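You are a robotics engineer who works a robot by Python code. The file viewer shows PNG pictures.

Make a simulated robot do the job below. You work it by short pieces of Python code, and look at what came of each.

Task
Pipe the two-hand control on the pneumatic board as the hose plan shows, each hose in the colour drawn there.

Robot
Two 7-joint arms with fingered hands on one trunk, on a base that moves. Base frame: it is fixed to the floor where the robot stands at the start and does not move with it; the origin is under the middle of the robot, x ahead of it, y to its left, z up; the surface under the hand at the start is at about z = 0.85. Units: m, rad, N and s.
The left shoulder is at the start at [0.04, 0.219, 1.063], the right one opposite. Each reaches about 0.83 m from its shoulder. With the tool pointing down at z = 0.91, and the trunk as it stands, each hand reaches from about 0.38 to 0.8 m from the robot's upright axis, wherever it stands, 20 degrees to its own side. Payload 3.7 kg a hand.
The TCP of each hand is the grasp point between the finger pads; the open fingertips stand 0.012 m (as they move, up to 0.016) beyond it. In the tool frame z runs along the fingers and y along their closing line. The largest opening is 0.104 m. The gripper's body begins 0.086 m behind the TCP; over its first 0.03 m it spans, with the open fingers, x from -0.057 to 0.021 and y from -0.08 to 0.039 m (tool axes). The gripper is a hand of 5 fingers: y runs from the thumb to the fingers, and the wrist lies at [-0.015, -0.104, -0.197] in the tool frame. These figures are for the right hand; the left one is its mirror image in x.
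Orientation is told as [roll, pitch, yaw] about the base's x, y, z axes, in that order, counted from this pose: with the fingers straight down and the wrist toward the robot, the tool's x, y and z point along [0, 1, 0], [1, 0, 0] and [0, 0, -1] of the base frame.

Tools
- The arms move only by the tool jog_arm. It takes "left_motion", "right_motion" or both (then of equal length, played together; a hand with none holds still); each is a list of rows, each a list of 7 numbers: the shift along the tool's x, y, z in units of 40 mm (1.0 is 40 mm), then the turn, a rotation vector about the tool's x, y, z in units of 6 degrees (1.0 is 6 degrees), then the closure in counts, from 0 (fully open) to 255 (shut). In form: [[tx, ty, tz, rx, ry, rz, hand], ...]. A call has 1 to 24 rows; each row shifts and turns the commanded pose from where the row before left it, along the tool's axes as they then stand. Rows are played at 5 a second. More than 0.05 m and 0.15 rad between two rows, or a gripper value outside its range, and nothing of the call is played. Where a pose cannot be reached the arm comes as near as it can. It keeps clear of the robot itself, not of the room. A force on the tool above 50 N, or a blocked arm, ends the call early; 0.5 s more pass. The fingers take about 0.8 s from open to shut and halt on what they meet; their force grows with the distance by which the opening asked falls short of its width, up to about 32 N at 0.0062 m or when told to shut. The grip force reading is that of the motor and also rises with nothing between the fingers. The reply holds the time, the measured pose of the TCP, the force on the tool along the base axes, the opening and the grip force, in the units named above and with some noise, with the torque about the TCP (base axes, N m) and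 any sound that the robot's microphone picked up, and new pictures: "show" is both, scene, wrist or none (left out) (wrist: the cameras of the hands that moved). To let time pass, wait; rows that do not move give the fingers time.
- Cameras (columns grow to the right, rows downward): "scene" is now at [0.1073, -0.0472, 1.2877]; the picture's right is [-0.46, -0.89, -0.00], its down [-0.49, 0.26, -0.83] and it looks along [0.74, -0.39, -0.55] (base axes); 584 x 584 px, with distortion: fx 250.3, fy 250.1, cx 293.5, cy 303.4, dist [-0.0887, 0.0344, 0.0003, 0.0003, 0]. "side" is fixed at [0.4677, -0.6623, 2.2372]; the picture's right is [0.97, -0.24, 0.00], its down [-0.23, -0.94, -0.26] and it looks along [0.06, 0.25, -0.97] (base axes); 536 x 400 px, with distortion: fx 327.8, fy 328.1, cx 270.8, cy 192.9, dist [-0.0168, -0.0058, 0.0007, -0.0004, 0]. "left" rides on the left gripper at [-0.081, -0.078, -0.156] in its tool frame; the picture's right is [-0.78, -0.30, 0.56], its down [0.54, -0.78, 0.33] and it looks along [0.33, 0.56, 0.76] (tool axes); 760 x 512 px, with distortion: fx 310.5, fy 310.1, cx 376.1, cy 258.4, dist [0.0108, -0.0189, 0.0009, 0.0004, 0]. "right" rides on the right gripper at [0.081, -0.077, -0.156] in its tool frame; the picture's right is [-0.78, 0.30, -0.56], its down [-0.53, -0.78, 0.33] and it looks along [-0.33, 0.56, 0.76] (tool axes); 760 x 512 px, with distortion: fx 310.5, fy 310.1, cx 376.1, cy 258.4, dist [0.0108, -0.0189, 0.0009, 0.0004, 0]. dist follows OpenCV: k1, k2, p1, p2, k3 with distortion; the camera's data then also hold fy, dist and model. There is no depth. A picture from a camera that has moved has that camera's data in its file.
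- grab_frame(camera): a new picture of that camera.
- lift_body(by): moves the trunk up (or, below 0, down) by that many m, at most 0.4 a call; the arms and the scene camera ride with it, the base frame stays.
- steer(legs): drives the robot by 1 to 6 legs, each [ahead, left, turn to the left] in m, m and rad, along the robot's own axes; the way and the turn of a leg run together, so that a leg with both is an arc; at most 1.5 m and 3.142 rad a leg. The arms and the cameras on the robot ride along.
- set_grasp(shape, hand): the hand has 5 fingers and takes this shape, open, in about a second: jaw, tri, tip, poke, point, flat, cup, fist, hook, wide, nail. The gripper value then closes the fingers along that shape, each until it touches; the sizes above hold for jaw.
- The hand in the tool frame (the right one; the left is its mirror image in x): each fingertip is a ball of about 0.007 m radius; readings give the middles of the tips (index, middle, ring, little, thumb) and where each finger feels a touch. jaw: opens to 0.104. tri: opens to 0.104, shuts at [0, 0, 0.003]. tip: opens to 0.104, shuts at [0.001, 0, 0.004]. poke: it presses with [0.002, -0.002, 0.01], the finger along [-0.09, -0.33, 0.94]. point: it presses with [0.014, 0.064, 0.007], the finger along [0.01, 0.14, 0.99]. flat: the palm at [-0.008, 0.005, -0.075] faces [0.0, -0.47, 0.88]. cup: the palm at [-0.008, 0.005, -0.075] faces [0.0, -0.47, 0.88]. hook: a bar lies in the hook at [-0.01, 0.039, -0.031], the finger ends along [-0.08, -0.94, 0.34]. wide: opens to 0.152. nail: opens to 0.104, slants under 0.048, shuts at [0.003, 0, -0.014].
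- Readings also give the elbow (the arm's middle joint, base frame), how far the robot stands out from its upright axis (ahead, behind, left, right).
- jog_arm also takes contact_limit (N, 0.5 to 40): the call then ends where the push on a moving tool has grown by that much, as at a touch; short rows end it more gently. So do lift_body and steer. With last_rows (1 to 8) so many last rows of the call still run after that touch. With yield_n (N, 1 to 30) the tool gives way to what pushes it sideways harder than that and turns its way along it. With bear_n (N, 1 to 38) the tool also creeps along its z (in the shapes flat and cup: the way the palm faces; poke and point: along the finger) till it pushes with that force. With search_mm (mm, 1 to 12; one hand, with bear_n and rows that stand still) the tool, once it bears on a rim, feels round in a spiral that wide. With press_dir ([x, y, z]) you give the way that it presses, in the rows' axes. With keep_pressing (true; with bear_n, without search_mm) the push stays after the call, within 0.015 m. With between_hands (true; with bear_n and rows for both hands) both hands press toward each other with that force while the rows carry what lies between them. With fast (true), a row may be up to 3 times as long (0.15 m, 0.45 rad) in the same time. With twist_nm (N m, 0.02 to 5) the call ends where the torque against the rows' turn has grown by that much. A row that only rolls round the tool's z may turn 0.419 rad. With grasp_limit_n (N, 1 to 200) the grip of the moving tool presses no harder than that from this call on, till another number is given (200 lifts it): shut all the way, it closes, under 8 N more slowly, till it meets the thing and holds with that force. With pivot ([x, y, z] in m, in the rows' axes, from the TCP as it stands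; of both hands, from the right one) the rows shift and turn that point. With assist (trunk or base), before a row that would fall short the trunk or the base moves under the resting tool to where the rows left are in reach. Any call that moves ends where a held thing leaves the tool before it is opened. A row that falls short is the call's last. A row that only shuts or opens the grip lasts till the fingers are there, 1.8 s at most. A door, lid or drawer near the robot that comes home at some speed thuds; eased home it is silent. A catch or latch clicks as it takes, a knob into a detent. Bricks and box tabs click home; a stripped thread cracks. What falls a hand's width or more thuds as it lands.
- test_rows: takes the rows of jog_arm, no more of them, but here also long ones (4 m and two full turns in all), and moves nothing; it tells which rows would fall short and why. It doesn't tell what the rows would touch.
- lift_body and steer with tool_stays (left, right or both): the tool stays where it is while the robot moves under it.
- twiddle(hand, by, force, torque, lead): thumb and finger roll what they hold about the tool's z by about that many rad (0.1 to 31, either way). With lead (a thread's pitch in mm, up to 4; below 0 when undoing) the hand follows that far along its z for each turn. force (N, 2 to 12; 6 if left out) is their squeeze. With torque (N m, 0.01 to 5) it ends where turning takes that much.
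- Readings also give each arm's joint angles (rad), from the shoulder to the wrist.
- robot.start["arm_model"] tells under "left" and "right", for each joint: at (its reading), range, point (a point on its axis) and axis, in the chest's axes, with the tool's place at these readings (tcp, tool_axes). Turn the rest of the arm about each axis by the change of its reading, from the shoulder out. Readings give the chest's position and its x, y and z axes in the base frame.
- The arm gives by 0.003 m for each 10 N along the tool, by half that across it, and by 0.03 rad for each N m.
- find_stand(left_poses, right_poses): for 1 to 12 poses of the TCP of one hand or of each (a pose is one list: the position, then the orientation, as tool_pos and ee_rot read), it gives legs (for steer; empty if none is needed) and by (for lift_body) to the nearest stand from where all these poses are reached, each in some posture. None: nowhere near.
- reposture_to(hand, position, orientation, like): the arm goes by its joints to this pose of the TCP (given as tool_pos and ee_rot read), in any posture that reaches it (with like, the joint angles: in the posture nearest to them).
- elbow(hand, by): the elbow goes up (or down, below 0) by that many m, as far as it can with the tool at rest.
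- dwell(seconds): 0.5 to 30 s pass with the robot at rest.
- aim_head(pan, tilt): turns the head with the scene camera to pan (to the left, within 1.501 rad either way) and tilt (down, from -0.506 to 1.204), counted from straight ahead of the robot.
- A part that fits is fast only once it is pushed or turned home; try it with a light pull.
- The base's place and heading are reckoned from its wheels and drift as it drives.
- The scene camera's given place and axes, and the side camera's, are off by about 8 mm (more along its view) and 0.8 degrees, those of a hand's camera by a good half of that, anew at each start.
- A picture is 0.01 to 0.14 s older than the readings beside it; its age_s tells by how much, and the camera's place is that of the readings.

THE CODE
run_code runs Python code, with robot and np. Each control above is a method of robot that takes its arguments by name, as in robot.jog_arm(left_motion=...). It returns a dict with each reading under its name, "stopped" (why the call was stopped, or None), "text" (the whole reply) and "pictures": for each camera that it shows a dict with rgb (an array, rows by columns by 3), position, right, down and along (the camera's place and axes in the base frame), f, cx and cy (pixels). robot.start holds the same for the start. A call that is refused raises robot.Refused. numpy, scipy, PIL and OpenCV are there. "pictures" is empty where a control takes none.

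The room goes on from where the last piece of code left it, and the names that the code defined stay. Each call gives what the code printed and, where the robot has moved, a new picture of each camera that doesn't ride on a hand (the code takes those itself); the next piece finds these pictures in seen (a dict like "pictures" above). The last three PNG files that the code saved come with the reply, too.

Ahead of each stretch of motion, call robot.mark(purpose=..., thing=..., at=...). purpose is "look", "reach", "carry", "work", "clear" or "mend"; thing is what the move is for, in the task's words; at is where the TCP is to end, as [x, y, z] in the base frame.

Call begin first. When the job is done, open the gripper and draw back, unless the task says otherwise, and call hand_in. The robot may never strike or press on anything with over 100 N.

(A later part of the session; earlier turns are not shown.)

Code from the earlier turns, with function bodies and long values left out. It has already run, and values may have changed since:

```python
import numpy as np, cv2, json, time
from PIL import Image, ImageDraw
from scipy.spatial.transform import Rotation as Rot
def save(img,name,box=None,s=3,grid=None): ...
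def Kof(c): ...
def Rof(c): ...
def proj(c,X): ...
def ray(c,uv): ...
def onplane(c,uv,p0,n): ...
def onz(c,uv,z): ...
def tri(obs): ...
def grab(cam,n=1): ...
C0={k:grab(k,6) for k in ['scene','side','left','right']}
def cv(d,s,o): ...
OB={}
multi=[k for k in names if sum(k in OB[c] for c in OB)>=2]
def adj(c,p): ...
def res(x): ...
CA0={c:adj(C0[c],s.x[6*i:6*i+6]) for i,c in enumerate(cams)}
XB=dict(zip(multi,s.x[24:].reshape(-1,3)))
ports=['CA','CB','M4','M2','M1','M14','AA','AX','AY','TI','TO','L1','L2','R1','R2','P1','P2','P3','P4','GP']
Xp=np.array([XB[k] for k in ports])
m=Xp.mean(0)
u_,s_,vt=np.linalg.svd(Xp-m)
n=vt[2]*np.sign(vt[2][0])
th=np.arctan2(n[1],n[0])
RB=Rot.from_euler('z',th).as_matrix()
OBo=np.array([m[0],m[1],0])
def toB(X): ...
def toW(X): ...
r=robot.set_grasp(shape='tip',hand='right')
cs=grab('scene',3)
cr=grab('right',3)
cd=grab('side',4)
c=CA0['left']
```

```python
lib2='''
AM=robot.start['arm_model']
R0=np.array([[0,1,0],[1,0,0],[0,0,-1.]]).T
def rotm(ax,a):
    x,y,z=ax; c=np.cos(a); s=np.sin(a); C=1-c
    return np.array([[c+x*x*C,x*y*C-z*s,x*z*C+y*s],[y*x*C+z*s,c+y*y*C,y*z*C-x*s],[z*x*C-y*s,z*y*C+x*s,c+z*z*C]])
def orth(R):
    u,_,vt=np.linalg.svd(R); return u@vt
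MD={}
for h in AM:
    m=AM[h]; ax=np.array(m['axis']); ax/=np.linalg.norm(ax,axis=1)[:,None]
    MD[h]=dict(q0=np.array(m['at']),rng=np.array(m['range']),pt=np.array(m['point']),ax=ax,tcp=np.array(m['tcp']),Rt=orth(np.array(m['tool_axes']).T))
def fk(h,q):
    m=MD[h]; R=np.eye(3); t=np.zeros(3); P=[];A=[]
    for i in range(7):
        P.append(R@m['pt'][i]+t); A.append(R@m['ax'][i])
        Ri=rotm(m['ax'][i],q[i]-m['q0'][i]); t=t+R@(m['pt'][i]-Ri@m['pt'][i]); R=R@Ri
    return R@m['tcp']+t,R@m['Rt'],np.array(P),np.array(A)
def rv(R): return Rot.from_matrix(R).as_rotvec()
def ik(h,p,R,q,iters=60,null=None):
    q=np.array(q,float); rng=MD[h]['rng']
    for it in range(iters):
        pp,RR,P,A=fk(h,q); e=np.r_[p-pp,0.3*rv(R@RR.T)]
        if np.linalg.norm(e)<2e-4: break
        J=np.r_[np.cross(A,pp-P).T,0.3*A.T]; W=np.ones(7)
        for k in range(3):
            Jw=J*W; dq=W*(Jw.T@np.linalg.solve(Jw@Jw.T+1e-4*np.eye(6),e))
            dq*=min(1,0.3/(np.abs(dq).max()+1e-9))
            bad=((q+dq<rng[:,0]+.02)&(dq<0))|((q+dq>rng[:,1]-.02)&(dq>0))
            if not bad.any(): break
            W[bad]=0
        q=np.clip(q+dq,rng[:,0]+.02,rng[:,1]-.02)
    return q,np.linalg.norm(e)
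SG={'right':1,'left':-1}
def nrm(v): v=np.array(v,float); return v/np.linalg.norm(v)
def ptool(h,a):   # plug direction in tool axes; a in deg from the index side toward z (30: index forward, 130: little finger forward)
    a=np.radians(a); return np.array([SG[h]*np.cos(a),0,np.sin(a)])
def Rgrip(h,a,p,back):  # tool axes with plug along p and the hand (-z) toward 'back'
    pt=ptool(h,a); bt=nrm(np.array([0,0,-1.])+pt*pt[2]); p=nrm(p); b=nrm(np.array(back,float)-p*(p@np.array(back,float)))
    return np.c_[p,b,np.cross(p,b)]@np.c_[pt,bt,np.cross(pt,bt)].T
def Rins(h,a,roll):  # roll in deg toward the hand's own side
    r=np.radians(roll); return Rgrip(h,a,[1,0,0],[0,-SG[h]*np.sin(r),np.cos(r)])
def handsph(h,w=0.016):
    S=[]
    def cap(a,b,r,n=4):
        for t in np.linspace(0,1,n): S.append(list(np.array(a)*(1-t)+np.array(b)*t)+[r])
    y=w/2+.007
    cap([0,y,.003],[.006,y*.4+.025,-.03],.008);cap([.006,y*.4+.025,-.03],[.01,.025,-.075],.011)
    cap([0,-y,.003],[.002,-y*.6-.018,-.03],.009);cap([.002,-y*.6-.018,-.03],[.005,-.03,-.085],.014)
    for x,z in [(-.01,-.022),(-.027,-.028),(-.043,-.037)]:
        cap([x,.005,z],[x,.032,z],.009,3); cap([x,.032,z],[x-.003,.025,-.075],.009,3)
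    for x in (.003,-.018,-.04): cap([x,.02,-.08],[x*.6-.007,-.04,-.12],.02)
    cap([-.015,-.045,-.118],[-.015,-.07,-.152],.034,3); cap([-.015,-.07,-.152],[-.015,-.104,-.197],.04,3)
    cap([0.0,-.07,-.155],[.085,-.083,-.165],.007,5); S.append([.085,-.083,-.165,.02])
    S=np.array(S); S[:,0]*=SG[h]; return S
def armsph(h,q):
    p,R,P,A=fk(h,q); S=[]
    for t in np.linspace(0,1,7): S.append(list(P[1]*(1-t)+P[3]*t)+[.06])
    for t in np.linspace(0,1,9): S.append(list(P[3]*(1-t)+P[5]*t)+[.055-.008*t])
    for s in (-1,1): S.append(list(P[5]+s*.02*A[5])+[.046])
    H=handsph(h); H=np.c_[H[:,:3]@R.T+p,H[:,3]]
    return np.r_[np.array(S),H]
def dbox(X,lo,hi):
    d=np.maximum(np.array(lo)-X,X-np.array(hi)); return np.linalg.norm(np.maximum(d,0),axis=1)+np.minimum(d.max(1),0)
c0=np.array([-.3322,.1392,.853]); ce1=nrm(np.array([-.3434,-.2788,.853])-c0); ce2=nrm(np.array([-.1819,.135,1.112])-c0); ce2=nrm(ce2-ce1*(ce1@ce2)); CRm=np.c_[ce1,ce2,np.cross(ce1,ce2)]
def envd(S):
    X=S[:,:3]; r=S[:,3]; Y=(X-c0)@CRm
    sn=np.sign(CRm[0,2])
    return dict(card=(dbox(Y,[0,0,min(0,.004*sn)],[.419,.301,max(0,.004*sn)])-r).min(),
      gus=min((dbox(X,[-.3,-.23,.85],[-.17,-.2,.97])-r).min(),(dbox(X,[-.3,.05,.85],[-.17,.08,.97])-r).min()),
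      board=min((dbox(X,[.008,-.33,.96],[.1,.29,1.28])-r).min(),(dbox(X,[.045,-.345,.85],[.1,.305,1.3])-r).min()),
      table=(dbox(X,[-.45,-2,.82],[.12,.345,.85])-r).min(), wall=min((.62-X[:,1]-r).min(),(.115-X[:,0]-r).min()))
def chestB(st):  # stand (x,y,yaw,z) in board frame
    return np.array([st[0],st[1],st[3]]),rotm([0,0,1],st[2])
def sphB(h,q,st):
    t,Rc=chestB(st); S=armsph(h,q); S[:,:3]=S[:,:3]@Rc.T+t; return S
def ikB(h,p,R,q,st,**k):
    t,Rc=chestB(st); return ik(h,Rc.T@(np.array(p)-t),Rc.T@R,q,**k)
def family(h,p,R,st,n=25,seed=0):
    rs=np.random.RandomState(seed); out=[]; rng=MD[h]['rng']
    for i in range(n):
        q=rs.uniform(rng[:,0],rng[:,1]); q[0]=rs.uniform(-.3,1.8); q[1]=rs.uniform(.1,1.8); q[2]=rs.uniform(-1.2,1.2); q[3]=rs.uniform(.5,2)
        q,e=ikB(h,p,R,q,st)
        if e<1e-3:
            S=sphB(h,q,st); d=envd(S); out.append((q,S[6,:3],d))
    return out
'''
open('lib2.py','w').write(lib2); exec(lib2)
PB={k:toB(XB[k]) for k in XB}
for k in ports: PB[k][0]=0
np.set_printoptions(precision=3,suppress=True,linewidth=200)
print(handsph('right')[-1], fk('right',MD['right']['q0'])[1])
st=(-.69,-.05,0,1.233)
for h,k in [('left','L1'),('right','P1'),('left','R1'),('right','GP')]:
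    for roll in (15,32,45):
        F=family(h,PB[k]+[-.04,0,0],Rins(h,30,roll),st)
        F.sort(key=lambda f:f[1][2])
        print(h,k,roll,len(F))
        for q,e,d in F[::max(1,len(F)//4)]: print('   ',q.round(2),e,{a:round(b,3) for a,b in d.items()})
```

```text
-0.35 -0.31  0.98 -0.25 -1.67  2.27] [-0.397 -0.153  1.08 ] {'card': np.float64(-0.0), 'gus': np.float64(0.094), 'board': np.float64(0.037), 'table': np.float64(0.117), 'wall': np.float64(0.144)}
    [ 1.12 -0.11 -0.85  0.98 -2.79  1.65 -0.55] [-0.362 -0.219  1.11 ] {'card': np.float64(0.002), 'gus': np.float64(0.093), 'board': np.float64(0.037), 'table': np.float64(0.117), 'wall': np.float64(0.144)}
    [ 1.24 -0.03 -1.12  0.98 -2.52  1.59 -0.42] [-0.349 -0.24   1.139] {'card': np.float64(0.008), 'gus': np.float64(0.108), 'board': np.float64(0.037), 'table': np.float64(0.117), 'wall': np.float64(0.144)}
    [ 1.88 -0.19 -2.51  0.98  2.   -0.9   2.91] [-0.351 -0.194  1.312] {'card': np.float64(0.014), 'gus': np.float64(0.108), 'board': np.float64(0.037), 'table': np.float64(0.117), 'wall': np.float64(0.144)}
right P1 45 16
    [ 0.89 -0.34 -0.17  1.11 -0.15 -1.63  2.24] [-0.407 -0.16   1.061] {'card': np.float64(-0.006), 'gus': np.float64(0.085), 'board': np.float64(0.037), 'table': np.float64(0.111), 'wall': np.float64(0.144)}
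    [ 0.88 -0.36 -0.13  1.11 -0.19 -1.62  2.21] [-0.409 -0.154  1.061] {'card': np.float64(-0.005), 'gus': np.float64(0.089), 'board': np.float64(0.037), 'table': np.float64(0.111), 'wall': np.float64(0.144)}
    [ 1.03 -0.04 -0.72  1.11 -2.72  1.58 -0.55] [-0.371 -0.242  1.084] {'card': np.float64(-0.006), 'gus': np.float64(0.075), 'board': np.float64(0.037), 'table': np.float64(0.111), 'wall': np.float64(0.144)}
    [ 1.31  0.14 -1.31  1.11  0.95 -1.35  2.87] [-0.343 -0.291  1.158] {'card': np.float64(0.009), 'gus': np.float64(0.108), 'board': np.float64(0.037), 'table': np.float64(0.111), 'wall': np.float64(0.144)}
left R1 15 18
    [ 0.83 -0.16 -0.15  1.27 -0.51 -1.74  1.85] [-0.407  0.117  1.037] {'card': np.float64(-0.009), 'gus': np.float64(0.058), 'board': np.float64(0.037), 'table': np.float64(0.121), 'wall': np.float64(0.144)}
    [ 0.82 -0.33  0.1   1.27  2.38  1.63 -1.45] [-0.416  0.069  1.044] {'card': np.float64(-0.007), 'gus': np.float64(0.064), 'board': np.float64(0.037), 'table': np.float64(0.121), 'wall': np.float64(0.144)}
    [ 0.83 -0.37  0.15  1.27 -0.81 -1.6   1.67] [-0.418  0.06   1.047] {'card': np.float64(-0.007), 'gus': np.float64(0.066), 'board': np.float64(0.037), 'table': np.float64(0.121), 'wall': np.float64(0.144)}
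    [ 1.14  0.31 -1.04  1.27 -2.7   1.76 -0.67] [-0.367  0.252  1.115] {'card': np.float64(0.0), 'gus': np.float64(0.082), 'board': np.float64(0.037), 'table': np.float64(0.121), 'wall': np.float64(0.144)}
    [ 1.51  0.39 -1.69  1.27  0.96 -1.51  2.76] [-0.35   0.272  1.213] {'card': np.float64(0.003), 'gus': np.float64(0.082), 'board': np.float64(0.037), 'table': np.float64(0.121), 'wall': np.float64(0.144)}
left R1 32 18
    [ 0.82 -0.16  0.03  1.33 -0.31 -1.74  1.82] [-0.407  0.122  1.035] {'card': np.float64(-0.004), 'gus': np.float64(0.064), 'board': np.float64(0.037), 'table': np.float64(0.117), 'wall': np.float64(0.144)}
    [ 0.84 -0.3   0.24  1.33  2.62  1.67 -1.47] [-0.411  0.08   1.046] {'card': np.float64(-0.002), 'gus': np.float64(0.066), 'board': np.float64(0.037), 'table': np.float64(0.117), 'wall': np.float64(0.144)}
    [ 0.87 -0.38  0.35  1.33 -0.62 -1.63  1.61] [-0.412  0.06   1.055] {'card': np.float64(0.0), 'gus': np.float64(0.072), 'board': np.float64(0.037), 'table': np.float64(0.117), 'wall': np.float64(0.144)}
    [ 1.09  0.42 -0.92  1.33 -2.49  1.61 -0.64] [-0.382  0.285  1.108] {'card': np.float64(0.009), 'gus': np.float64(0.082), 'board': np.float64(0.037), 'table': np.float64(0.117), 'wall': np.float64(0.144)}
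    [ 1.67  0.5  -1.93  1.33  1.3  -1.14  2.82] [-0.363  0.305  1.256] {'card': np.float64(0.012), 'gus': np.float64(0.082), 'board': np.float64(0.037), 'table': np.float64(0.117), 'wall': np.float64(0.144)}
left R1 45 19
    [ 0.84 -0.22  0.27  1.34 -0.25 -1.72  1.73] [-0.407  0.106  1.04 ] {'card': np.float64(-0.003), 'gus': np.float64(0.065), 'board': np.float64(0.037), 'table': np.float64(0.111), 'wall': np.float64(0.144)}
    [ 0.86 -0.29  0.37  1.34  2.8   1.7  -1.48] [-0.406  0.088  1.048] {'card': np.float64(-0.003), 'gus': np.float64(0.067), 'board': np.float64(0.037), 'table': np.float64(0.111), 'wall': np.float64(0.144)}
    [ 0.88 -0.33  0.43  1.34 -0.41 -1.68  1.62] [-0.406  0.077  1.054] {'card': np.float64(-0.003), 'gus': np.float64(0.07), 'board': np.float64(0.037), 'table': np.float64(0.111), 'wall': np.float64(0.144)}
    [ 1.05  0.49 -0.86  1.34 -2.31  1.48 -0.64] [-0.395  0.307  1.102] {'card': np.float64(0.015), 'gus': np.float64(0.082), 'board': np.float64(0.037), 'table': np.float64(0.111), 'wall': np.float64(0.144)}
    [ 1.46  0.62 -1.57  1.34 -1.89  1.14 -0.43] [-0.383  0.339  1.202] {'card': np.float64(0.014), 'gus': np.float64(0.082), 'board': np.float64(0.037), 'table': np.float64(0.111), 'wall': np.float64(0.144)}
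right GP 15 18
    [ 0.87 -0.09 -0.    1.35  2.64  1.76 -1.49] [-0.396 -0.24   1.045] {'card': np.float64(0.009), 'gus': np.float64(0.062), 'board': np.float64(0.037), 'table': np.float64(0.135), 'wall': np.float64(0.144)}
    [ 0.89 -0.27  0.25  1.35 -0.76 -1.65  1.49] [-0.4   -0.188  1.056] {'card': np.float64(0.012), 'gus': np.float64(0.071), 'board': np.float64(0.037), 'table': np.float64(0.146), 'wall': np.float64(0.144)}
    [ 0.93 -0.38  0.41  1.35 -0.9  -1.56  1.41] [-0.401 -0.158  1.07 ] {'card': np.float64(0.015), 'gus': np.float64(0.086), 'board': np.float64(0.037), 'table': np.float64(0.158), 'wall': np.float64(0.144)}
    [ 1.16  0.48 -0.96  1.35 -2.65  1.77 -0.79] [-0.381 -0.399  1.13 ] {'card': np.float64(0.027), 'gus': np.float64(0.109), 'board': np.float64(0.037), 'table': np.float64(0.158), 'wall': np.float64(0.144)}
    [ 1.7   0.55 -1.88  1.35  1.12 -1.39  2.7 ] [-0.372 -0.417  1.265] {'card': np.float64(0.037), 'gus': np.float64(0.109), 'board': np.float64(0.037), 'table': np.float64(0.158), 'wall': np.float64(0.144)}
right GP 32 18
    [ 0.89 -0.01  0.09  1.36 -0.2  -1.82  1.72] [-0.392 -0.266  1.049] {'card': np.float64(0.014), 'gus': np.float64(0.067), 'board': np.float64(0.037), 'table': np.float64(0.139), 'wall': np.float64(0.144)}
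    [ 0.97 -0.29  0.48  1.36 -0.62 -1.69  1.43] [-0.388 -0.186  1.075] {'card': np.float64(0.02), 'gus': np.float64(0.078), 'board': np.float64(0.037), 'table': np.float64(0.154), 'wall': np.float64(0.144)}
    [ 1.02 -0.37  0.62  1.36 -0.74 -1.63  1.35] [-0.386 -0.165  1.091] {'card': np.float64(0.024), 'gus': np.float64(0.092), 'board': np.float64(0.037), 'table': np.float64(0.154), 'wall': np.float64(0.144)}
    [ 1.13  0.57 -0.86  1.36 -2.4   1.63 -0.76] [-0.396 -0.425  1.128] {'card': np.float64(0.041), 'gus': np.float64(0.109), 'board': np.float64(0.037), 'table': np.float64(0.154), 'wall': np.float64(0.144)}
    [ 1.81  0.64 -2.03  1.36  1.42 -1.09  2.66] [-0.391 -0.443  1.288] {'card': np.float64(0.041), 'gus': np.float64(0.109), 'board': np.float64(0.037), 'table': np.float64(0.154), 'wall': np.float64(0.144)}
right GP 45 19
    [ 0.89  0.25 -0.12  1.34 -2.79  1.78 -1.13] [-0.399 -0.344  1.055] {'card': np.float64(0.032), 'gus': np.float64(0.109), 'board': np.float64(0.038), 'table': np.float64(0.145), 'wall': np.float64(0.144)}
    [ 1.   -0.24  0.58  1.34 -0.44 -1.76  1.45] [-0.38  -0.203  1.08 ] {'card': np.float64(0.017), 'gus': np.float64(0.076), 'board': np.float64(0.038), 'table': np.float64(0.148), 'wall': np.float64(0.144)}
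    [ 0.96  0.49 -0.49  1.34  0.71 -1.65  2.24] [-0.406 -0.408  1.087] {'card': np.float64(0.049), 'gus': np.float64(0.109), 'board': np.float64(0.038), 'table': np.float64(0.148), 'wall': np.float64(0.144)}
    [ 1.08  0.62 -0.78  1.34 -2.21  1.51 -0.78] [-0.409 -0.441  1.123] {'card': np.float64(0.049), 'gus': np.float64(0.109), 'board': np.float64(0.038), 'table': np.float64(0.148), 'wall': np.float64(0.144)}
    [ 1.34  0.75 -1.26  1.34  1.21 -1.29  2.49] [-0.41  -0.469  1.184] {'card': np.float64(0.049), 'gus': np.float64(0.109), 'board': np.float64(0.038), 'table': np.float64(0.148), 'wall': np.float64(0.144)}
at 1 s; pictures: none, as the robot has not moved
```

```python
def swiv(h,q):
    p,R,P,A=fk(h,q); s=P[1]; w=P[5]; e=P[3]; u=nrm(w-s)
    dn=nrm(np.array([0,0,-1.])+u*u[2]); out=np.cross(u,dn); 
    if (out@np.array([-u[1],u[0],0]))*SG[h]>0: out=-out
    v=e-s; return np.degrees(np.arctan2(v@out,v@dn))
def show(nm,h,p,R,st,n=40,m=4):
    F=family(h,p,R,st,n); print(nm,h,len(F))
    for br in (-1,1):
        G=sorted([f for f in F if np.sign(f[0][5])==br],key=lambda f:swiv(h,f[0])); last=-999
        for q,e,d in G:
            s=swiv(h,q)
            if s>last+22 and s>0:
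                last=s; k=min(d,key=d.get); print('   %4.0f'%s,q.round(2),e.round(2),k,'%.3f'%d[k], 'card %.3f'%d['card'])
st=(-.72,0.0,0,1.233)
up=[0,0,1]
show('pick b2a','right',PB['b2a'],Rgrip('right',30,[0,1,0],up),st)
show('pick b1b 180','right',PB['b1b'],Rgrip('right',30,[0,-1,0],[-.1,0,1]),st)
show('pick b1a L','left',PB['b1a'],Rgrip('left',130,[0,1,0],up),st)
show('ins P1','right',PB['P1']+[-.033,0,0],Rins('right',30,32),st)
show('ins L1','left',PB['L1']+[-.033,0,0],Rins('left',30,32),st)
show('ins L1 L','left',PB['L1']+[-.033,0,0],Rins('left',130,0),st)
for b in ([-1,0,0],[-1,1,0],[0,1,0]):
    show('dangle'+str(b),'left',[-.36,0.05,1.0],Rgrip('left',30,[0,0,-1],b),st)
```

```text
pick b2a right 24
      5 [-0.31  0.12 -0.18  2.29  0.34 -1.2   0.42] [-0.76 -0.25  0.93] table -0.005 card 0.008
     32 [-0.18  0.51 -0.44  2.29  0.3  -1.06  0.87] [-0.71 -0.36  0.95] table -0.005 card 0.008
     56 [ 0.09  0.81 -0.82  2.29  0.2  -0.96  1.33] [-0.65 -0.44  1.01] table -0.005 card 0.008
      7 [-0.31  0.14 -0.19  2.29 -2.8   1.19 -2.71] [-0.76 -0.26  0.93] table -0.005 card 0.008
     31 [-0.19  0.5  -0.44  2.29 -2.84  1.06 -2.28] [-0.71 -0.36  0.95] table -0.005 card 0.008
pick b1b 180 right 11
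     85 [ 1.07  0.65 -1.58  1.75  1.47 -1.97 -1.75] [-0.45 -0.39  1.11] table -0.005 card 0.006
    123 [ 1.6   0.46 -2.33  1.75  1.88 -1.45 -1.81] [-0.39 -0.34  1.23] table -0.005 card 0.007
     84 [ 1.05  0.65 -1.57  1.75 -1.68  1.98  1.39] [-0.45 -0.39  1.1 ] table -0.005 card 0.006
pick b1a L left 28
     10 [-0.15  0.28 -0.67  2.17 -0.93 -1.7   0.19] [-0.71  0.3   0.93] table -0.004 card 0.058
    118 [ 1.45  0.27 -2.48  2.17  0.7  -1.96  1.93] [-0.38  0.29  1.18] table -0.004 card 0.058
     19 [-0.05  0.38 -0.79  2.17  2.3   1.82 -2.85] [-0.68  0.33  0.93] table -0.004 card 0.058
    117 [ 1.43  0.29 -2.45  2.17 -2.46  1.98 -1.24] [-0.38  0.3   1.17] table -0.004 card 0.058
ins P1 right 27
     49 [ 1.22 -0.01 -0.94  0.86  0.51 -1.53  2.53] [-0.38 -0.2   1.13] card 0.008 card 0.008
     79 [ 1.4   0.06 -1.41  0.86  0.95 -1.38  2.69] [-0.37 -0.22  1.18] card 0.018 card 0.018
    141 [ 1.79 -0.08 -2.42  0.86  1.92 -0.94  2.76] [-0.37 -0.18  1.29] card 0.017 card 0.017
     41 [ 1.17 -0.05 -0.81  0.85 -2.77  1.56 -0.67] [-0.38 -0.19  1.12] card 0.006 card 0.006
     78 [ 1.4   0.06 -1.4   0.85 -2.21  1.39 -0.46] [-0.37 -0.22  1.18] card 0.018 card 0.018
ins L1 left 28
      1 [ 0.94  0.06  0.03  1.11 -0.11 -1.62  1.78] [-0.41  0.24  1.06] board 0.030 card 0.077
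     38 [ 1.02  0.37 -0.55  1.11  0.45 -1.56  2.13] [-0.42  0.33  1.09] board 0.030 card 0.076
     76 [ 1.32  0.58 -1.27  1.11  0.98 -1.33  2.4 ] [-0.41  0.38  1.17] board 0.030 card 0.076
    103 [ 1.6   0.58 -1.83  1.11  1.33 -1.09  2.51] [-0.4   0.38  1.24] board 0.030 card 0.077
    133 [ 1.86  0.44 -2.42  1.11  1.77 -0.81  2.52] [-0.4   0.34  1.3 ] board 0.030 card 0.077
     39 [ 1.03  0.38 -0.58  1.11 -2.67  1.56 -1.  ] [-0.42  0.33  1.09] board 0.030 card 0.076
     84 [ 1.4   0.59 -1.43  1.11 -2.06  1.26 -0.7 ] [-0.41  0.38  1.19] board 0.030 card 0.076
ins L1 L left 26
      1 [ 0.8   0.21  0.17  1.13  0.88 -1.35 -2.06] [-0.44  0.29  1.03] board 0.030 card 0.130
     49 [ 0.9   0.62 -0.59  1.13  1.51 -0.93 -1.88] [-0.46  0.4   1.08] board 0.030 card 0.130
    129 [ 1.75  0.68 -2.39  1.13 -2.79 -0.45 -2.82] [-0.43  0.41  1.27] board 0.030 card 0.130
     17 [ 0.79  0.35 -0.06  1.13 -2.06  1.23  1.17] [-0.45  0.33  1.04] board 0.030 card 0.130
     46 [ 0.88  0.6  -0.54  1.13 -1.68  0.96  1.26] [-0.46  0.39  1.08] board 0.030 card 0.130
     77 [ 1.15  0.78 -1.17  1.13 -1.19  0.67  1.2 ] [-0.46  0.43  1.14] board 0.030 card 0.130
    102 [ 1.46  0.8  -1.77  1.13 -0.59  0.48  0.92] [-0.45  0.43  1.2 ] board 0.030 card 0.130
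    131 [ 1.76  0.67 -2.42  1.13  0.4   0.45  0.29] [-0.43  0.41  1.27] board 0.030 card 0.130
dangle[-1, 0, 0] left 0
dangle[-1, 1, 0] left 26
      2 [ 0.11  0.03  0.05  2.23  1.28 -1.83 -2.07] [-0.62  0.23  0.92] gus 0.046 card 0.075
     51 [ 0.28  0.76 -0.47  2.23  1.6  -1.04 -1.97] [-0.6   0.43  1.01] gus 0.046 card 0.075
     86 [ 0.97  1.1  -1.35  2.23  1.96 -0.49 -2.13] [-0.54  0.49  1.14] gus 0.047 card 0.076
    118 [ 1.86  0.93 -2.41  2.23 -2.69 -0.24  2.68] [-0.49  0.47  1.28] gus 0.046 card 0.075
      5 [ 0.11  0.08  0.02  2.23 -1.84  1.78  1.09] [-0.63  0.25  0.92] gus 0.046 card 0.075
     28 [ 0.14  0.43 -0.19  2.23 -1.68  1.41  1.16] [-0.62  0.35  0.95] gus 0.046 card 0.075
     51 [ 0.28  0.76 -0.47  2.23 -1.54  1.04  1.18] [-0.6   0.43  1.01] gus 0.046 card 0.075
     73 [ 0.62  1.02 -0.94  2.23 -1.35  0.68  1.12] [-0.57  0.48  1.09] gus 0.046 card 0.075
    107 [ 1.63  1.04 -2.12  2.23 -0.37  0.24  0.3 ] [-0.51  0.49  1.23] gus 0.046 card 0.075
    137 [-1.06  2.45  0.4   2.23  1.15  0.47 -1.08] [-0.45  0.42  1.34] gus 0.046 card 0.075
dangle[0, 1, 0] left 19
     29 [ 0.58  0.35 -0.39  1.66  1.86 -1.98 -2.44] [-0.5   0.32  0.99] gus 0.040 card 0.045
     57 [ 0.8   0.63 -0.85  1.66  2.14 -1.64 -2.6 ] [-0.48  0.39  1.06] gus 0.040 card 0.048
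     31 [ 0.59  0.36 -0.42  1.66 -1.26  1.96  0.7 ] [-0.5   0.33  0.99] gus 0.040 card 0.045
     57 [ 0.8   0.63 -0.84  1.66 -1.    1.64  0.55] [-0.48  0.39  1.06] gus 0.040 card 0.047
     87 [ 1.24  0.77 -1.5   1.66 -0.64  1.35  0.28] [-0.45  0.43  1.16] gus 0.040 card 0.050
at 1 s; pictures: none, as the robot has not moved
```

```python
def best(h,p,R,st,br,n=14):
    F=[f for f in family(h,p,R,st,n) if np.sign(f[0][5])==br]
    if not F: return None
    f=max(F,key=lambda f:min(v for k,v in f[2].items() if k!='table'))
    return '%4.0f'%swiv(h,f[0]),f[0].round(2),{k:float(round(v,3)) for k,v in f[2].items()}
for k,sts in dict(b1a=[(-.78,.1,0),(-.78,-.087,.37),(-.75,.1,.3)],b3a=[(-.7,-.35,0),(-.7,-.5,0),(-.68,-.55,.5)],b4a=[(-.7,-.35,0),(-.68,-.5,0),(-.68,-.55,.5)],y3a=[(-.7,-.2,0),(-.7,-.35,0)],r2a=[(-.72,-.1,0)],y1a=[(-.72,0,0)],r1a=[(-.72,0,0)]).items():
    for s_ in sts:
        print(k,s_,best('right',PB[k],Rgrip('right',30,[0,1,0],up),tuple(s_)+(1.233,),-1))
for k,sts in dict(b3b=[(-.7,-.2,0)],b4b=[(-.7,-.2,0)],y3b=[(-.7,-.4,0)]).items():
    for s_ in sts:
        print(k,s_,best('right',PB[k],Rgrip('right',130,[0,-1,0],up),tuple(s_)+(1.233,),-1))
```

```text
b1a (-0.78, 0.1, 0) (' -26', array([-0.11, -0.38, -0.56,  1.82, -0.27, -1.1 ,  0.59]), {'card': 0.052, 'gus': 0.098, 'board': 0.367, 'table': -0.005, 'wall': 0.365})
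b1a (-0.78, -0.087, 0.37) ('  -6', array([ 0.26, -0.37, -0.71,  1.42, -0.51, -1.16,  1.32]), {'card': 0.052, 'gus': 0.098, 'board': 0.367, 'table': -0.005, 'wall': 0.365})
b1a (-0.75, 0.1, 0.3) (' -26', array([-0.27, -0.27, -0.46,  2.07, -0.37, -1.12,  0.74]), {'card': 0.052, 'gus': 0.098, 'board': 0.367, 'table': -0.005, 'wall': 0.365})
b3a (-0.7, -0.35, 0) None
b3a (-0.7, -0.5, 0) None
b3a (-0.68, -0.55, 0.5) None
b4a (-0.7, -0.35, 0) None
b4a (-0.68, -0.5, 0) None
b4a (-0.68, -0.55, 0.5) None
y3a (-0.7, -0.2, 0) ('  34', array([ 0.87,  0.22, -0.55,  0.78,  0.93, -0.8 ,  0.22]), {'card': 0.098, 'gus': 0.118, 'board': 0.02, 'table': -0.005, 'wall': 0.091})
y3a (-0.7, -0.35, 0) ('  80', array([ 1.17,  0.04, -1.49,  0.59,  1.32, -0.47,  0.73]), {'card': 0.098, 'gus': 0.118, 'board': 0.02, 'table': -0.005, 'wall': 0.091})
r2a (-0.72, -0.1, 0) ('  79', array([ 0.64,  0.96, -0.91,  1.48,  1.35, -0.59,  0.43]), {'card': 0.074, 'gus': 0.123, 'board': 0.165, 'table': -0.005, 'wall': 0.253})
y1a (-0.72, 0, 0) (' 113', array([ 0.29,  1.48, -0.96,  1.83,  1.96, -0.2 , -0.03]), {'card': 0.053, 'gus': 0.105, 'board': 0.302, 'table': -0.005, 'wall': 0.402})
r1a (-0.72, 0, 0) ('   6', array([-0.11, -0.  ,  0.9 ,  2.07,  0.92, -1.77, -0.41]), {'card': 0.071, 'gus': 0.131, 'board': 0.391, 'table': -0.005, 'wall': 0.493})
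b3b (-0.7, -0.2, 0) (' 114', array([ 1.33,  0.65, -2.01,  1.18,  0.4 , -1.1 ,  0.94]), {'card': 0.164, 'gus': 0.197, 'board': 0.199, 'table': -0.004, 'wall': 0.162})
b4b (-0.7, -0.2, 0) ('  77', array([ 1.01,  0.51, -1.27,  0.89,  0.07, -1.07,  0.52]), {'card': 0.161, 'gus': 0.188, 'board': 0.161, 'table': -0.004, 'wall': 0.117})
y3b (-0.7, -0.4, 0) ('  34', array([ 0.93,  0.14, -0.58,  0.57, -0.48, -0.98,  0.29]), {'card': 0.295, 'gus': 0.33, 'board': 0.246, 'table': -0.004, 'wall': 0.082})
at 1 s; pictures: none, as the robot has not moved
```

```python
def rpy(R): return Rot.from_matrix(R@R0.T).as_euler('xyz')
def Rrpy(e): return Rot.from_euler('xyz',e).as_matrix()@R0
def poseW(p,R): return [float(v) for v in np.r_[toW(p),rpy(RB@R)]]
c=CA0['side']
for uv in [(157,148),(163,128),(150,148)]: print('bin',toB(onz(c,uv,0)))
for uv in [(148,94),(151,100),(128,93)]: print('bintop',toB(onz(c,uv,0.55)))
pk=poseW(PB['b1a'],Rgrip('right',30,[0,1,0],up))
print(robot.find_stand(right_poses=[pk])['text'])
r=robot.find_stand(right_poses=[pk,poseW(PB['P1']+[-.013,0,0],Rins('right',30,32))],left_poses=[poseW(PB['L1']+[-.013,0,0],Rins('left',30,32))]);print(r['text'])
for s_ in [(-.76,.04,.37),(-.76,.1,.37),(-.72,.05,.3),(-.70,.05,.25),(-.72,.08,.15)]:
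    show(str(s_),'right',PB['b1a'],Rgrip('right',30,[0,1,0],up),s_+(1.233,),n=30)
```

```text
bin [-1.031  0.286  0.   ]
bin [-1.02   0.448  0.   ]
bin [-1.083  0.28   0.   ]
bintop [-0.925  0.409  0.55 ]
bintop [-0.9    0.373  0.55 ]
bintop [-1.042  0.402  0.55 ]
legs: []
by: 0.0
legs: [[0.15, 0.0, 0.0], [0.0, 0.0, -0.262]]
by: 0.0
(-0.76, 0.04, 0.37) right 19
      5 [ 0.1   0.01 -0.79  1.93 -0.35 -1.3   1.33] [-0.61 -0.12  0.92] table -0.005 card 0.052
     50 [ 0.64  0.31 -1.37  1.93 -0.06 -1.44  1.99] [-0.44 -0.15  0.99] table -0.005 card 0.052
    140 [ 1.73 -0.19 -2.54  1.93  0.47 -1.13 -2.98] [-0.38  0.03  1.27] table -0.005 card 0.052
     13 [ 0.17  0.08 -0.87  1.93  2.83  1.34 -1.71] [-0.58 -0.13  0.92] table -0.005 card 0.052
    103 [ 1.37  0.17 -2.14  1.93 -2.83  1.34 -0.36] [-0.34 -0.07  1.16] table -0.005 card 0.052
(-0.76, 0.1, 0.37) right 17
     11 [ 0.02  0.18 -0.74  2.1  -0.27 -1.3   1.33] [-0.61 -0.12  0.92] table -0.005 card 0.052
     50 [ 0.53  0.48 -1.3   2.1  -0.1  -1.42  1.94] [-0.46 -0.16  0.99] table -0.005 card 0.052
    133 [ 1.67  0.03 -2.54  2.1  -2.84  1.26  0.11] [-0.35  0.03  1.25] table -0.005 card 0.052
(-0.72, 0.05, 0.3) right 19
      3 [ 0.05  0.01 -0.91  1.98 -0.41 -1.33  1.36] [-0.6  -0.13  0.92] table -0.005 card 0.052
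     44 [ 0.58  0.24 -1.42  1.98 -0.14 -1.5   1.96] [-0.44 -0.15  0.97] table -0.005 card 0.052
    136 [ 1.71 -0.28 -2.5   1.98  0.49 -1.22 -2.97] [-0.36  0.04  1.26] table -0.005 card 0.052
      6 [ 0.08  0.03 -0.94  1.98  2.74  1.34 -1.74] [-0.58 -0.13  0.92] table -0.005 card 0.052
    105 [ 1.4   0.03 -2.21  1.98 -2.82  1.41 -0.27] [-0.32 -0.05  1.17] table -0.005 card 0.052
(-0.7, 0.05, 0.25) right 18
      2 [ 0.03 -0.01 -0.98  1.97 -0.44 -1.33  1.37] [-0.59 -0.13  0.92] table -0.005 card 0.052
     26 [ 0.33  0.14 -1.25  1.97 -0.29 -1.46  1.71] [-0.5  -0.15  0.94] table -0.005 card 0.052
    135 [ 1.7  -0.35 -2.48  1.97  0.51 -1.24 -2.97] [-0.35  0.04  1.26] table -0.005 card 0.052
      1 [ 0.03 -0.01 -0.97  1.97  2.7   1.33 -1.78] [-0.59 -0.13  0.92] table -0.005 card 0.052
    106 [ 1.41 -0.07 -2.23  1.97 -2.79  1.42 -0.23] [-0.32 -0.04  1.17] table -0.005 card 0.052
(-0.72, 0.08, 0.15) right 18
      4 [ 0.06  0.02 -0.96  1.98 -0.33 -1.29  1.28] [-0.62 -0.12  0.92] table -0.005 card 0.052
     43 [ 0.56  0.23 -1.43  1.98 -0.11 -1.42  1.86] [-0.47 -0.16  0.97] table -0.005 card 0.052
    141 [ 1.75 -0.36 -2.53  1.98  0.42 -1.15 -2.95] [-0.38  0.04  1.27] table -0.005 card 0.052
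      7 [ 0.09  0.04 -0.98  1.98  2.82  1.3  -1.82] [-0.61 -0.12  0.92] table -0.005 card 0.052
    109 [ 1.44 -0.03 -2.25  1.98 -2.84  1.32 -0.29] [-0.34 -0.06  1.18] table -0.005 card 0.052
at 1 s; pictures: scene, side
```

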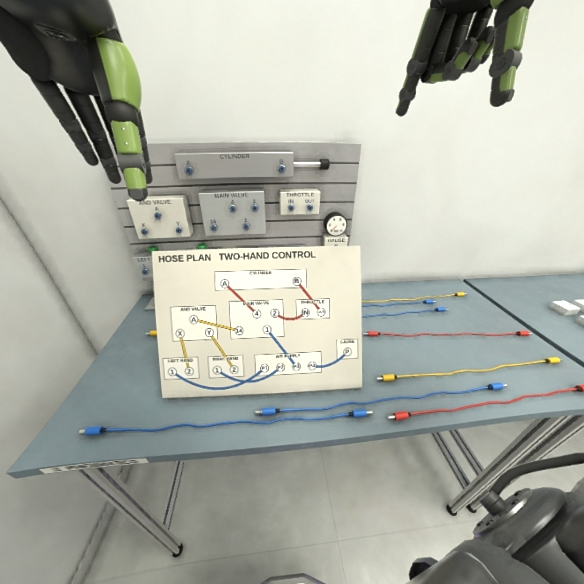

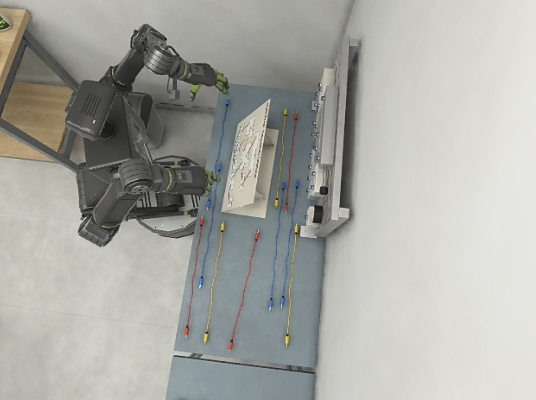

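```python
VIEWS=[]   # calibration views: dict(cam,c,obs,stand)
for k in C0: VIEWS.append(dict(cam=k,c={a:b for a,b in C0[k].items() if a not in('raw',)},obs=dict(OB[k]),stand=0))
LAST=None
def drive_leg(target):
    x,y,hd=LAST['robot x, y, heading']; tw=toW([target[0],target[1],0]); thB=np.arctan2(RB[1,0],RB[0,0])
    d=rotm([0,0,1],-hd)@(tw-np.array([x,y,0])); return [float(d[0]),float(d[1]),float(target[2]+thB-hd)]
robot.mark(purpose='reach',thing='blue hose',at=toW(PB['b1a']).tolist())
LAST=robot.lift_body(by=0.17); print(LAST['text'])
leg=drive_leg((-.71,.03,.17)); print(leg)
# a leg with a turn is an arc: ask for the chord turned back by half the turn
c_,s_=np.cos(-leg[2]/2),np.sin(-leg[2]/2); leg=[c_*leg[0]-s_*leg[1],s_*leg[0]+c_*leg[1],leg[2]]
LAST=robot.steer(legs=[leg]); print(LAST['text'])
LAST=robot.aim_head(pan=-0.12,tilt=0.8)
x,y,hd=LAST['robot x, y, heading']; print(toB([x,y,0]),hd-th)
```

```text
t: 3.6
left_tool_pos: [0.4254, -0.033, 1.4346]
left_ee_rot: [0.001, 0.003, -0.001]
left_contact_force: [-0.4, 0.1, -0.4]
left_torque: [0.03, 0.0, 0.0]
left_grip_width: 0.1036
left_gripper_force: 0.0
left_shape: jaw
left_fingertips: [[-0.0062, 0.0573, 0.003], [0.0113, 0.0586, 0.0047], [0.0283, 0.0592, -0.0004], [0.0428, 0.0569, -0.0195], [-0.0005, -0.0589, 0.0017]]
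left_joint angles: [2.33, 0.04, -1.197, 1.098, 1.499, -1.958, 1.065]
left_elbow: [0.265, 0.2153, 1.4543]
right_tool_pos: [0.341, -0.3545, 1.5102]
right_ee_rot: [0.001, 0.001, 0.0]
right_contact_force: [0.5, -0.7, 0.4]
right_torque: [0.01, 0.01, 0.03]
right_grip_width: 0.1039
right_gripper_force: 0.0
right_shape: tip
right_fingertips: [[0.0, 0.0575, 0.0023], [-0.0094, -0.0032, -0.0476], [-0.0241, -0.0072, -0.0547], [-0.0372, -0.0075, -0.0611], [0.0004, -0.0595, 0.0023]]
right_joint angles: [0.056, 2.484, 0.646, 1.136, -0.846, 1.723, -2.964]
right_elbow: [0.041, -0.4055, 1.4916]
trunk travel left (down, up): [-0.47, 0.001]
robot x, y, heading: [0.0021, -0.0024, -0.002]
stands out: [0.502, 0.29, 0.286, 0.482]
chest position: [0.0015, -0.0029, 1.2319]
chest axes: [[1.0, 0.0, -0.0015], [0.0, 1.0, 0.0017], [0.0015, -0.0017, 1.0]]
head pan, tilt: [-0.482, 0.583]
[0.11180020567662981, 0.08390310917499118, -0.19570909566956016]
t: 5.5
left_tool_pos: [0.5279, -0.0278, 1.4338]
left_ee_rot: [0.0, 0.004, -0.19]
left_contact_force: [0.3, -0.4, -0.1]
left_torque: [-0.01, 0.0, 0.02]
left_grip_width: 0.1036
left_gripper_force: 0.0
left_shape: jaw
left_fingertips: [[-0.0062, 0.0573, 0.003], [0.0113, 0.0586, 0.0047], [0.0283, 0.0592, -0.0004], [0.0428, 0.0569, -0.0195], [-0.0005, -0.0589, 0.0017]]
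left_joint angles: [2.33, 0.04, -1.199, 1.096, 1.499, -1.958, 1.065]
left_elbow: [0.4131, 0.2416, 1.4576]
right_tool_pos: [0.3845, -0.3291, 1.5106]
right_ee_rot: [0.0, 0.004, -0.192]
right_contact_force: [-0.5, -0.2, -0.6]
right_torque: [0.0, 0.02, -0.02]
right_grip_width: 0.1039
right_gripper_force: 0.0
right_shape: tip
right_fingertips: [[0.0, 0.0575, 0.0023], [-0.0094, -0.0032, -0.0476], [-0.0241, -0.0072, -0.0547], [-0.0372, -0.0075, -0.0611], [0.0004, -0.0595, 0.0023]]
right_joint angles: [0.056, 2.484, 0.646, 1.134, -0.846, 1.724, -2.965]
right_elbow: [0.0782, -0.3191, 1.4898]
trunk travel left (down, up): [-0.47, 0.002]
robot x, y, heading: [0.1137, 0.0815, -0.19]
stands out: [0.504, 0.289, 0.288, 0.48]
chest position: [0.1153, 0.0827, 1.232]
chest axes: [[0.982, -0.189, -0.0031], [0.189, 0.982, 0.0002], [0.003, -0.0008, 1.0]]
head pan, tilt: [-0.48, 0.583]
[-0.711  0.03   0.   ] 0.17770909566956017
at 7 s; pictures: scene, side
```

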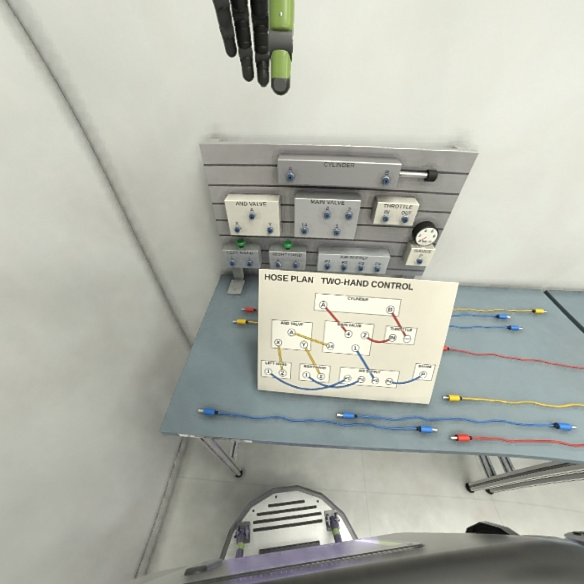

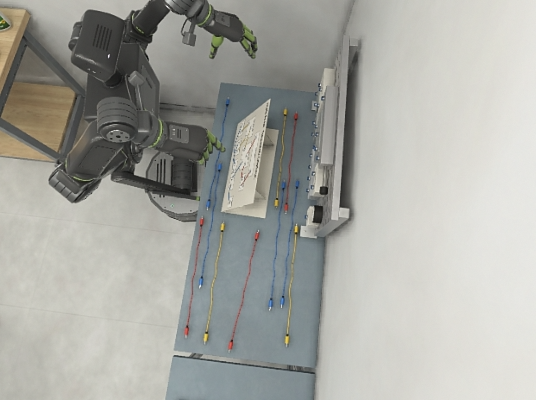

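```python
lib3='''
from scipy import ndimage as ndi
from scipy.sparse import lil_matrix
def camB(c,cam,stand=None,mount=None,D=None):
    m=MOUNT[cam] if mount is None else mount
    R=Rof(c); p=np.array(c['position'])+R@m[:3]; R=R@Rot.from_rotvec(m[3:]).as_matrix()
    p=toB(p); R=RB.T@R
    if cam!='side':
        d=DS[STAND if stand is None else stand] if D is None else D
        Rz=rotm([0,0,1],d[2]); p=Rz@p+[d[0],d[1],0]; R=Rz@R
    o=dict(c); o['position']=p; o['right'],o['down'],o['along']=R.T; return o
def W2B(p,R=None):
    d=DS[STAND]; Rz=rotm([0,0,1],d[2]); pb=Rz@toB(p)+[d[0],d[1],0]
    return pb if R is None else (pb,Rz@RB.T@R)
def B2W(p,R=None):
    d=DS[STAND]; Rz=rotm([0,0,1],d[2]); pw=toW(Rz.T@(np.array(p)-[d[0],d[1],0]))
    return pw if R is None else (pw,RB@Rz.T@R)
def patch(img,uv,rad,s):
    n=int(2*rad*s)+1; g=(np.arange(n)-(n-1)/2)/s
    mx,my=np.meshgrid((uv[0]+g).astype(np.float32),(uv[1]+g).astype(np.float32))
    return cv2.remap(img.astype(np.float32),mx,my,cv2.INTER_CUBIC,borderMode=cv2.BORDER_REPLICATE),mx,my
def findport(c,X,search=1.0):
    Y=(np.array(X)-c['position'])@Rof(c)
    if Y[2]<0.05 or np.hypot(*Y[:2])/Y[2]>1.6: return None
    uv=proj(c,X)[0]; H,W=c['rgb'].shape[:2]
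    r=np.linalg.norm(proj(c,np.array(X)+[0,.007,0])[0]-uv); r=max(r,np.linalg.norm(proj(c,np.array(X)+[0,0,.007])[0]-uv))
    if not(r<uv[0]<W-r and r<uv[1]<H-r): return None
    s=14/r; pa,mx,my=patch(c['rgb'],uv,r*(1.6+search)+1,s)
    bl=(pa[...,2]-pa[...,0])/(pa.sum(2)+40); b0=np.median(bl); bl=bl-b0
    if bl.max()<0.06: return None
    lab,n=ndi.label(ndi.binary_closing(bl>bl.max()*.5,iterations=3))
    if n==0: return None
    i=1+np.argmax([ (lab==k).sum() for k in range(1,n+1)]); m=lab==i
    pts=np.argwhere(m)[:,::-1].astype(np.int32); hull=np.zeros(m.shape,np.uint8); cv2.fillConvexPoly(hull,cv2.convexHull(pts),1); hull=hull>0
    if hull.sum()<100 or hull.sum()>1300: return None
    L=pa[...,2]; lo=L[hull].min(); hi=np.percentile(L[hull],75); w=np.clip((lo+hi)/2-L,0,None)*hull
    lab,n=ndi.label(w>0)
    if n==0: return None
    i=1+np.argmax([w[lab==k].sum() for k in range(1,n+1)]); w=w*(lab==i)
    return np.array([(w*mx).sum(),(w*my).sum()])/w.sum()
def montage(c,obs,name,pred=None,rad=12,s=6,cols=10):
    ts=[]
    for k,uv in obs.items():
        pa,_,_=patch(c['rgb'],uv,rad,s); im=np.clip(pa,0,255).astype(np.uint8).copy(); m=im.shape[0]//2
        cv2.drawMarker(im,(m,m),(255,0,0),0,7,1)
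        if pred is not None and k in pred:
            d=(pred[k]-uv)*s+m; cv2.drawMarker(im,(int(round(d[0])),int(round(d[1]))),(0,255,0),1,5,1)
        cv2.putText(im,k,(2,12),0,.45,(255,255,0),1); ts.append(im)
    while len(ts)%cols: ts.append(ts[0]*0)
    out=np.vstack([np.hstack(ts[i:i+cols]) for i in range(0,len(ts),cols)])
    if name: Image.fromarray(out).save(name)
    return out
CAMS=['left','right','scene','side']
SIG={'left':(.003,.006),'right':(.003,.006),'scene':(.006,.010),'side':(.008,.012)}
def BA(verbose=True):
    global MOUNT,DS
    keys=sorted({k for v in VIEWS for k in v['obs'] if sum(k in w['obs'] for w in VIEWS)>=2}); ki={k:i for i,k in enumerate(keys)}
    ns=len(DS)-1; nv=len(VIEWS); o1=24; o2=o1+3*ns; o3=o2+3*len(keys)
    vk=[[k for k in v['obs'] if k in ki] for v in VIEWS]
    pi=[ki[k] for k in ports]; zi=[ki[k] for k in keys if k[0] in 'bry' and k[1].isdigit()]
    def vres(x,j):
        v=VIEWS[j]; ci=CAMS.index(v['cam']); D=np.zeros(3) if v['stand']==0 else x[o1+3*v['stand']-3:o1+3*v['stand']]
        e=x[o3+6*j:o3+6*j+6]; c=camB(v['c'],v['cam'],mount=x[6*ci:6*ci+6]+e,D=D); X=x[o2:o3].reshape(-1,3)
        d=proj(c,X[[ki[k] for k in vk[j]]])-np.array([v['obs'][k] for k in vk[j]])
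        return d
    def f(x):
        r=[]
        for j,v in enumerate(VIEWS):
            e=x[o3+6*j:o3+6*j+6]; r+=[(vres(x,j)/v.get('sig',.35)).ravel(),e[:3]/.0004,e[3:]/.001]
        for i,c in enumerate(CAMS): r+=[x[6*i:6*i+3]/SIG[c][0],x[6*i+3:6*i+6]/SIG[c][1]]
        X=x[o2:o3].reshape(-1,3); r.append((X[zi,2]-X[zi,2].mean())/.0005)
        A=np.c_[np.ones(len(pi)),X[pi,1]]; r.append((X[pi,0]-A@np.linalg.lstsq(A,X[pi,0],rcond=None)[0])/.0003)
        r.append(x[o1:o2]/.05)
        return np.concatenate(r)
    x0=np.r_[np.concatenate([MOUNT[c] for c in CAMS]),np.ravel(DS[1:]),np.ravel([PB[k] for k in keys]),np.zeros(6*nv)]
    S=lil_matrix((len(f(x0)),len(x0)),dtype=int); row=0
    for j,v in enumerate(VIEWS):
        ci=CAMS.index(v['cam'])
        for k in vk[j]:
            S[row:row+2,6*ci:6*ci+6]=1; S[row:row+2,o2+3*ki[k]:o2+3*ki[k]+3]=1; S[row:row+2,o3+6*j:o3+6*j+6]=1
            if v['stand']: S[row:row+2,o1+3*v['stand']-3:o1+3*v['stand']]=1
            row+=2
        for i in range(6): S[row+i,o3+6*j+i]=1
        row+=6
    for i in range(24): S[row+i,i]=1
    row+=24
    for i in zi: S[row:row+len(zi),o2+3*i+2]=1
    row+=len(zi)
    for i in pi: S[row:row+len(pi),o2+3*i:o2+3*i+2]=1
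    row+=len(pi)
    for i in range(3*ns): S[row+i,o1+i]=1
    from scipy.optimize._numdiff import approx_derivative, group_columns
    grp=group_columns(S); x=x0
    for it in range(8):
        r=f(x); J=approx_derivative(f,x,method='2-point',abs_step=1e-7,sparsity=(S,grp)).toarray(); w=(1+(r/2)**2)**-.5
        dx=np.linalg.lstsq(J*w[:,None],-r*w,rcond=None)[0]; x=x+dx
        if np.abs(dx).max()<2e-5: break
    for i,c in enumerate(CAMS): MOUNT[c]=x[6*i:6*i+6].copy()
    DS[1:]=list(x[o1:o2].reshape(-1,3))
    for k in keys: PB[k]=x[o2+3*ki[k]:o2+3*ki[k]+3].copy()
    if verbose:
        for c in CAMS: print(c,(MOUNT[c]*1000).round(1))
        print('stands',(np.array(DS)*1000).round(1).tolist())
        print('rms',[(v['cam'],round(float(np.sqrt((vres(x,j)**2).mean())),2)) for j,v in enumerate(VIEWS)])
    return x[o3:].reshape(-1,6)
'''
open('lib3.py','w').write(lib3); exec(lib3)
MOUNT={}
for k in CAMS:
    R=Rof(C0[k]); MOUNT[k]=np.r_[R.T@(CA0[k]['position']-C0[k]['position']),rv(R.T@Rof(CA0[k]))]
DS=[np.zeros(3),np.zeros(3)]; STAND=1
C1={k:grab(k,8) for k in ['scene','left','right']}
for k,nm in zip(C1,'abc'):
    c=camB(C1[k],k); im=save(c['rgb'],None,None,2); d=ImageDraw.Draw(im)
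    for p in PB:
        if (PB[p]-c['position'])@c['along']>.1:
            u,v=(proj(c,PB[p])[0]+.5)*2; d.ellipse([u-2,v-2,u+2,v+2],fill=(255,0,255))
    im.save(nm+'.png')
```

```text
at 7 s; pictures: a.png, b.png, c.png
```

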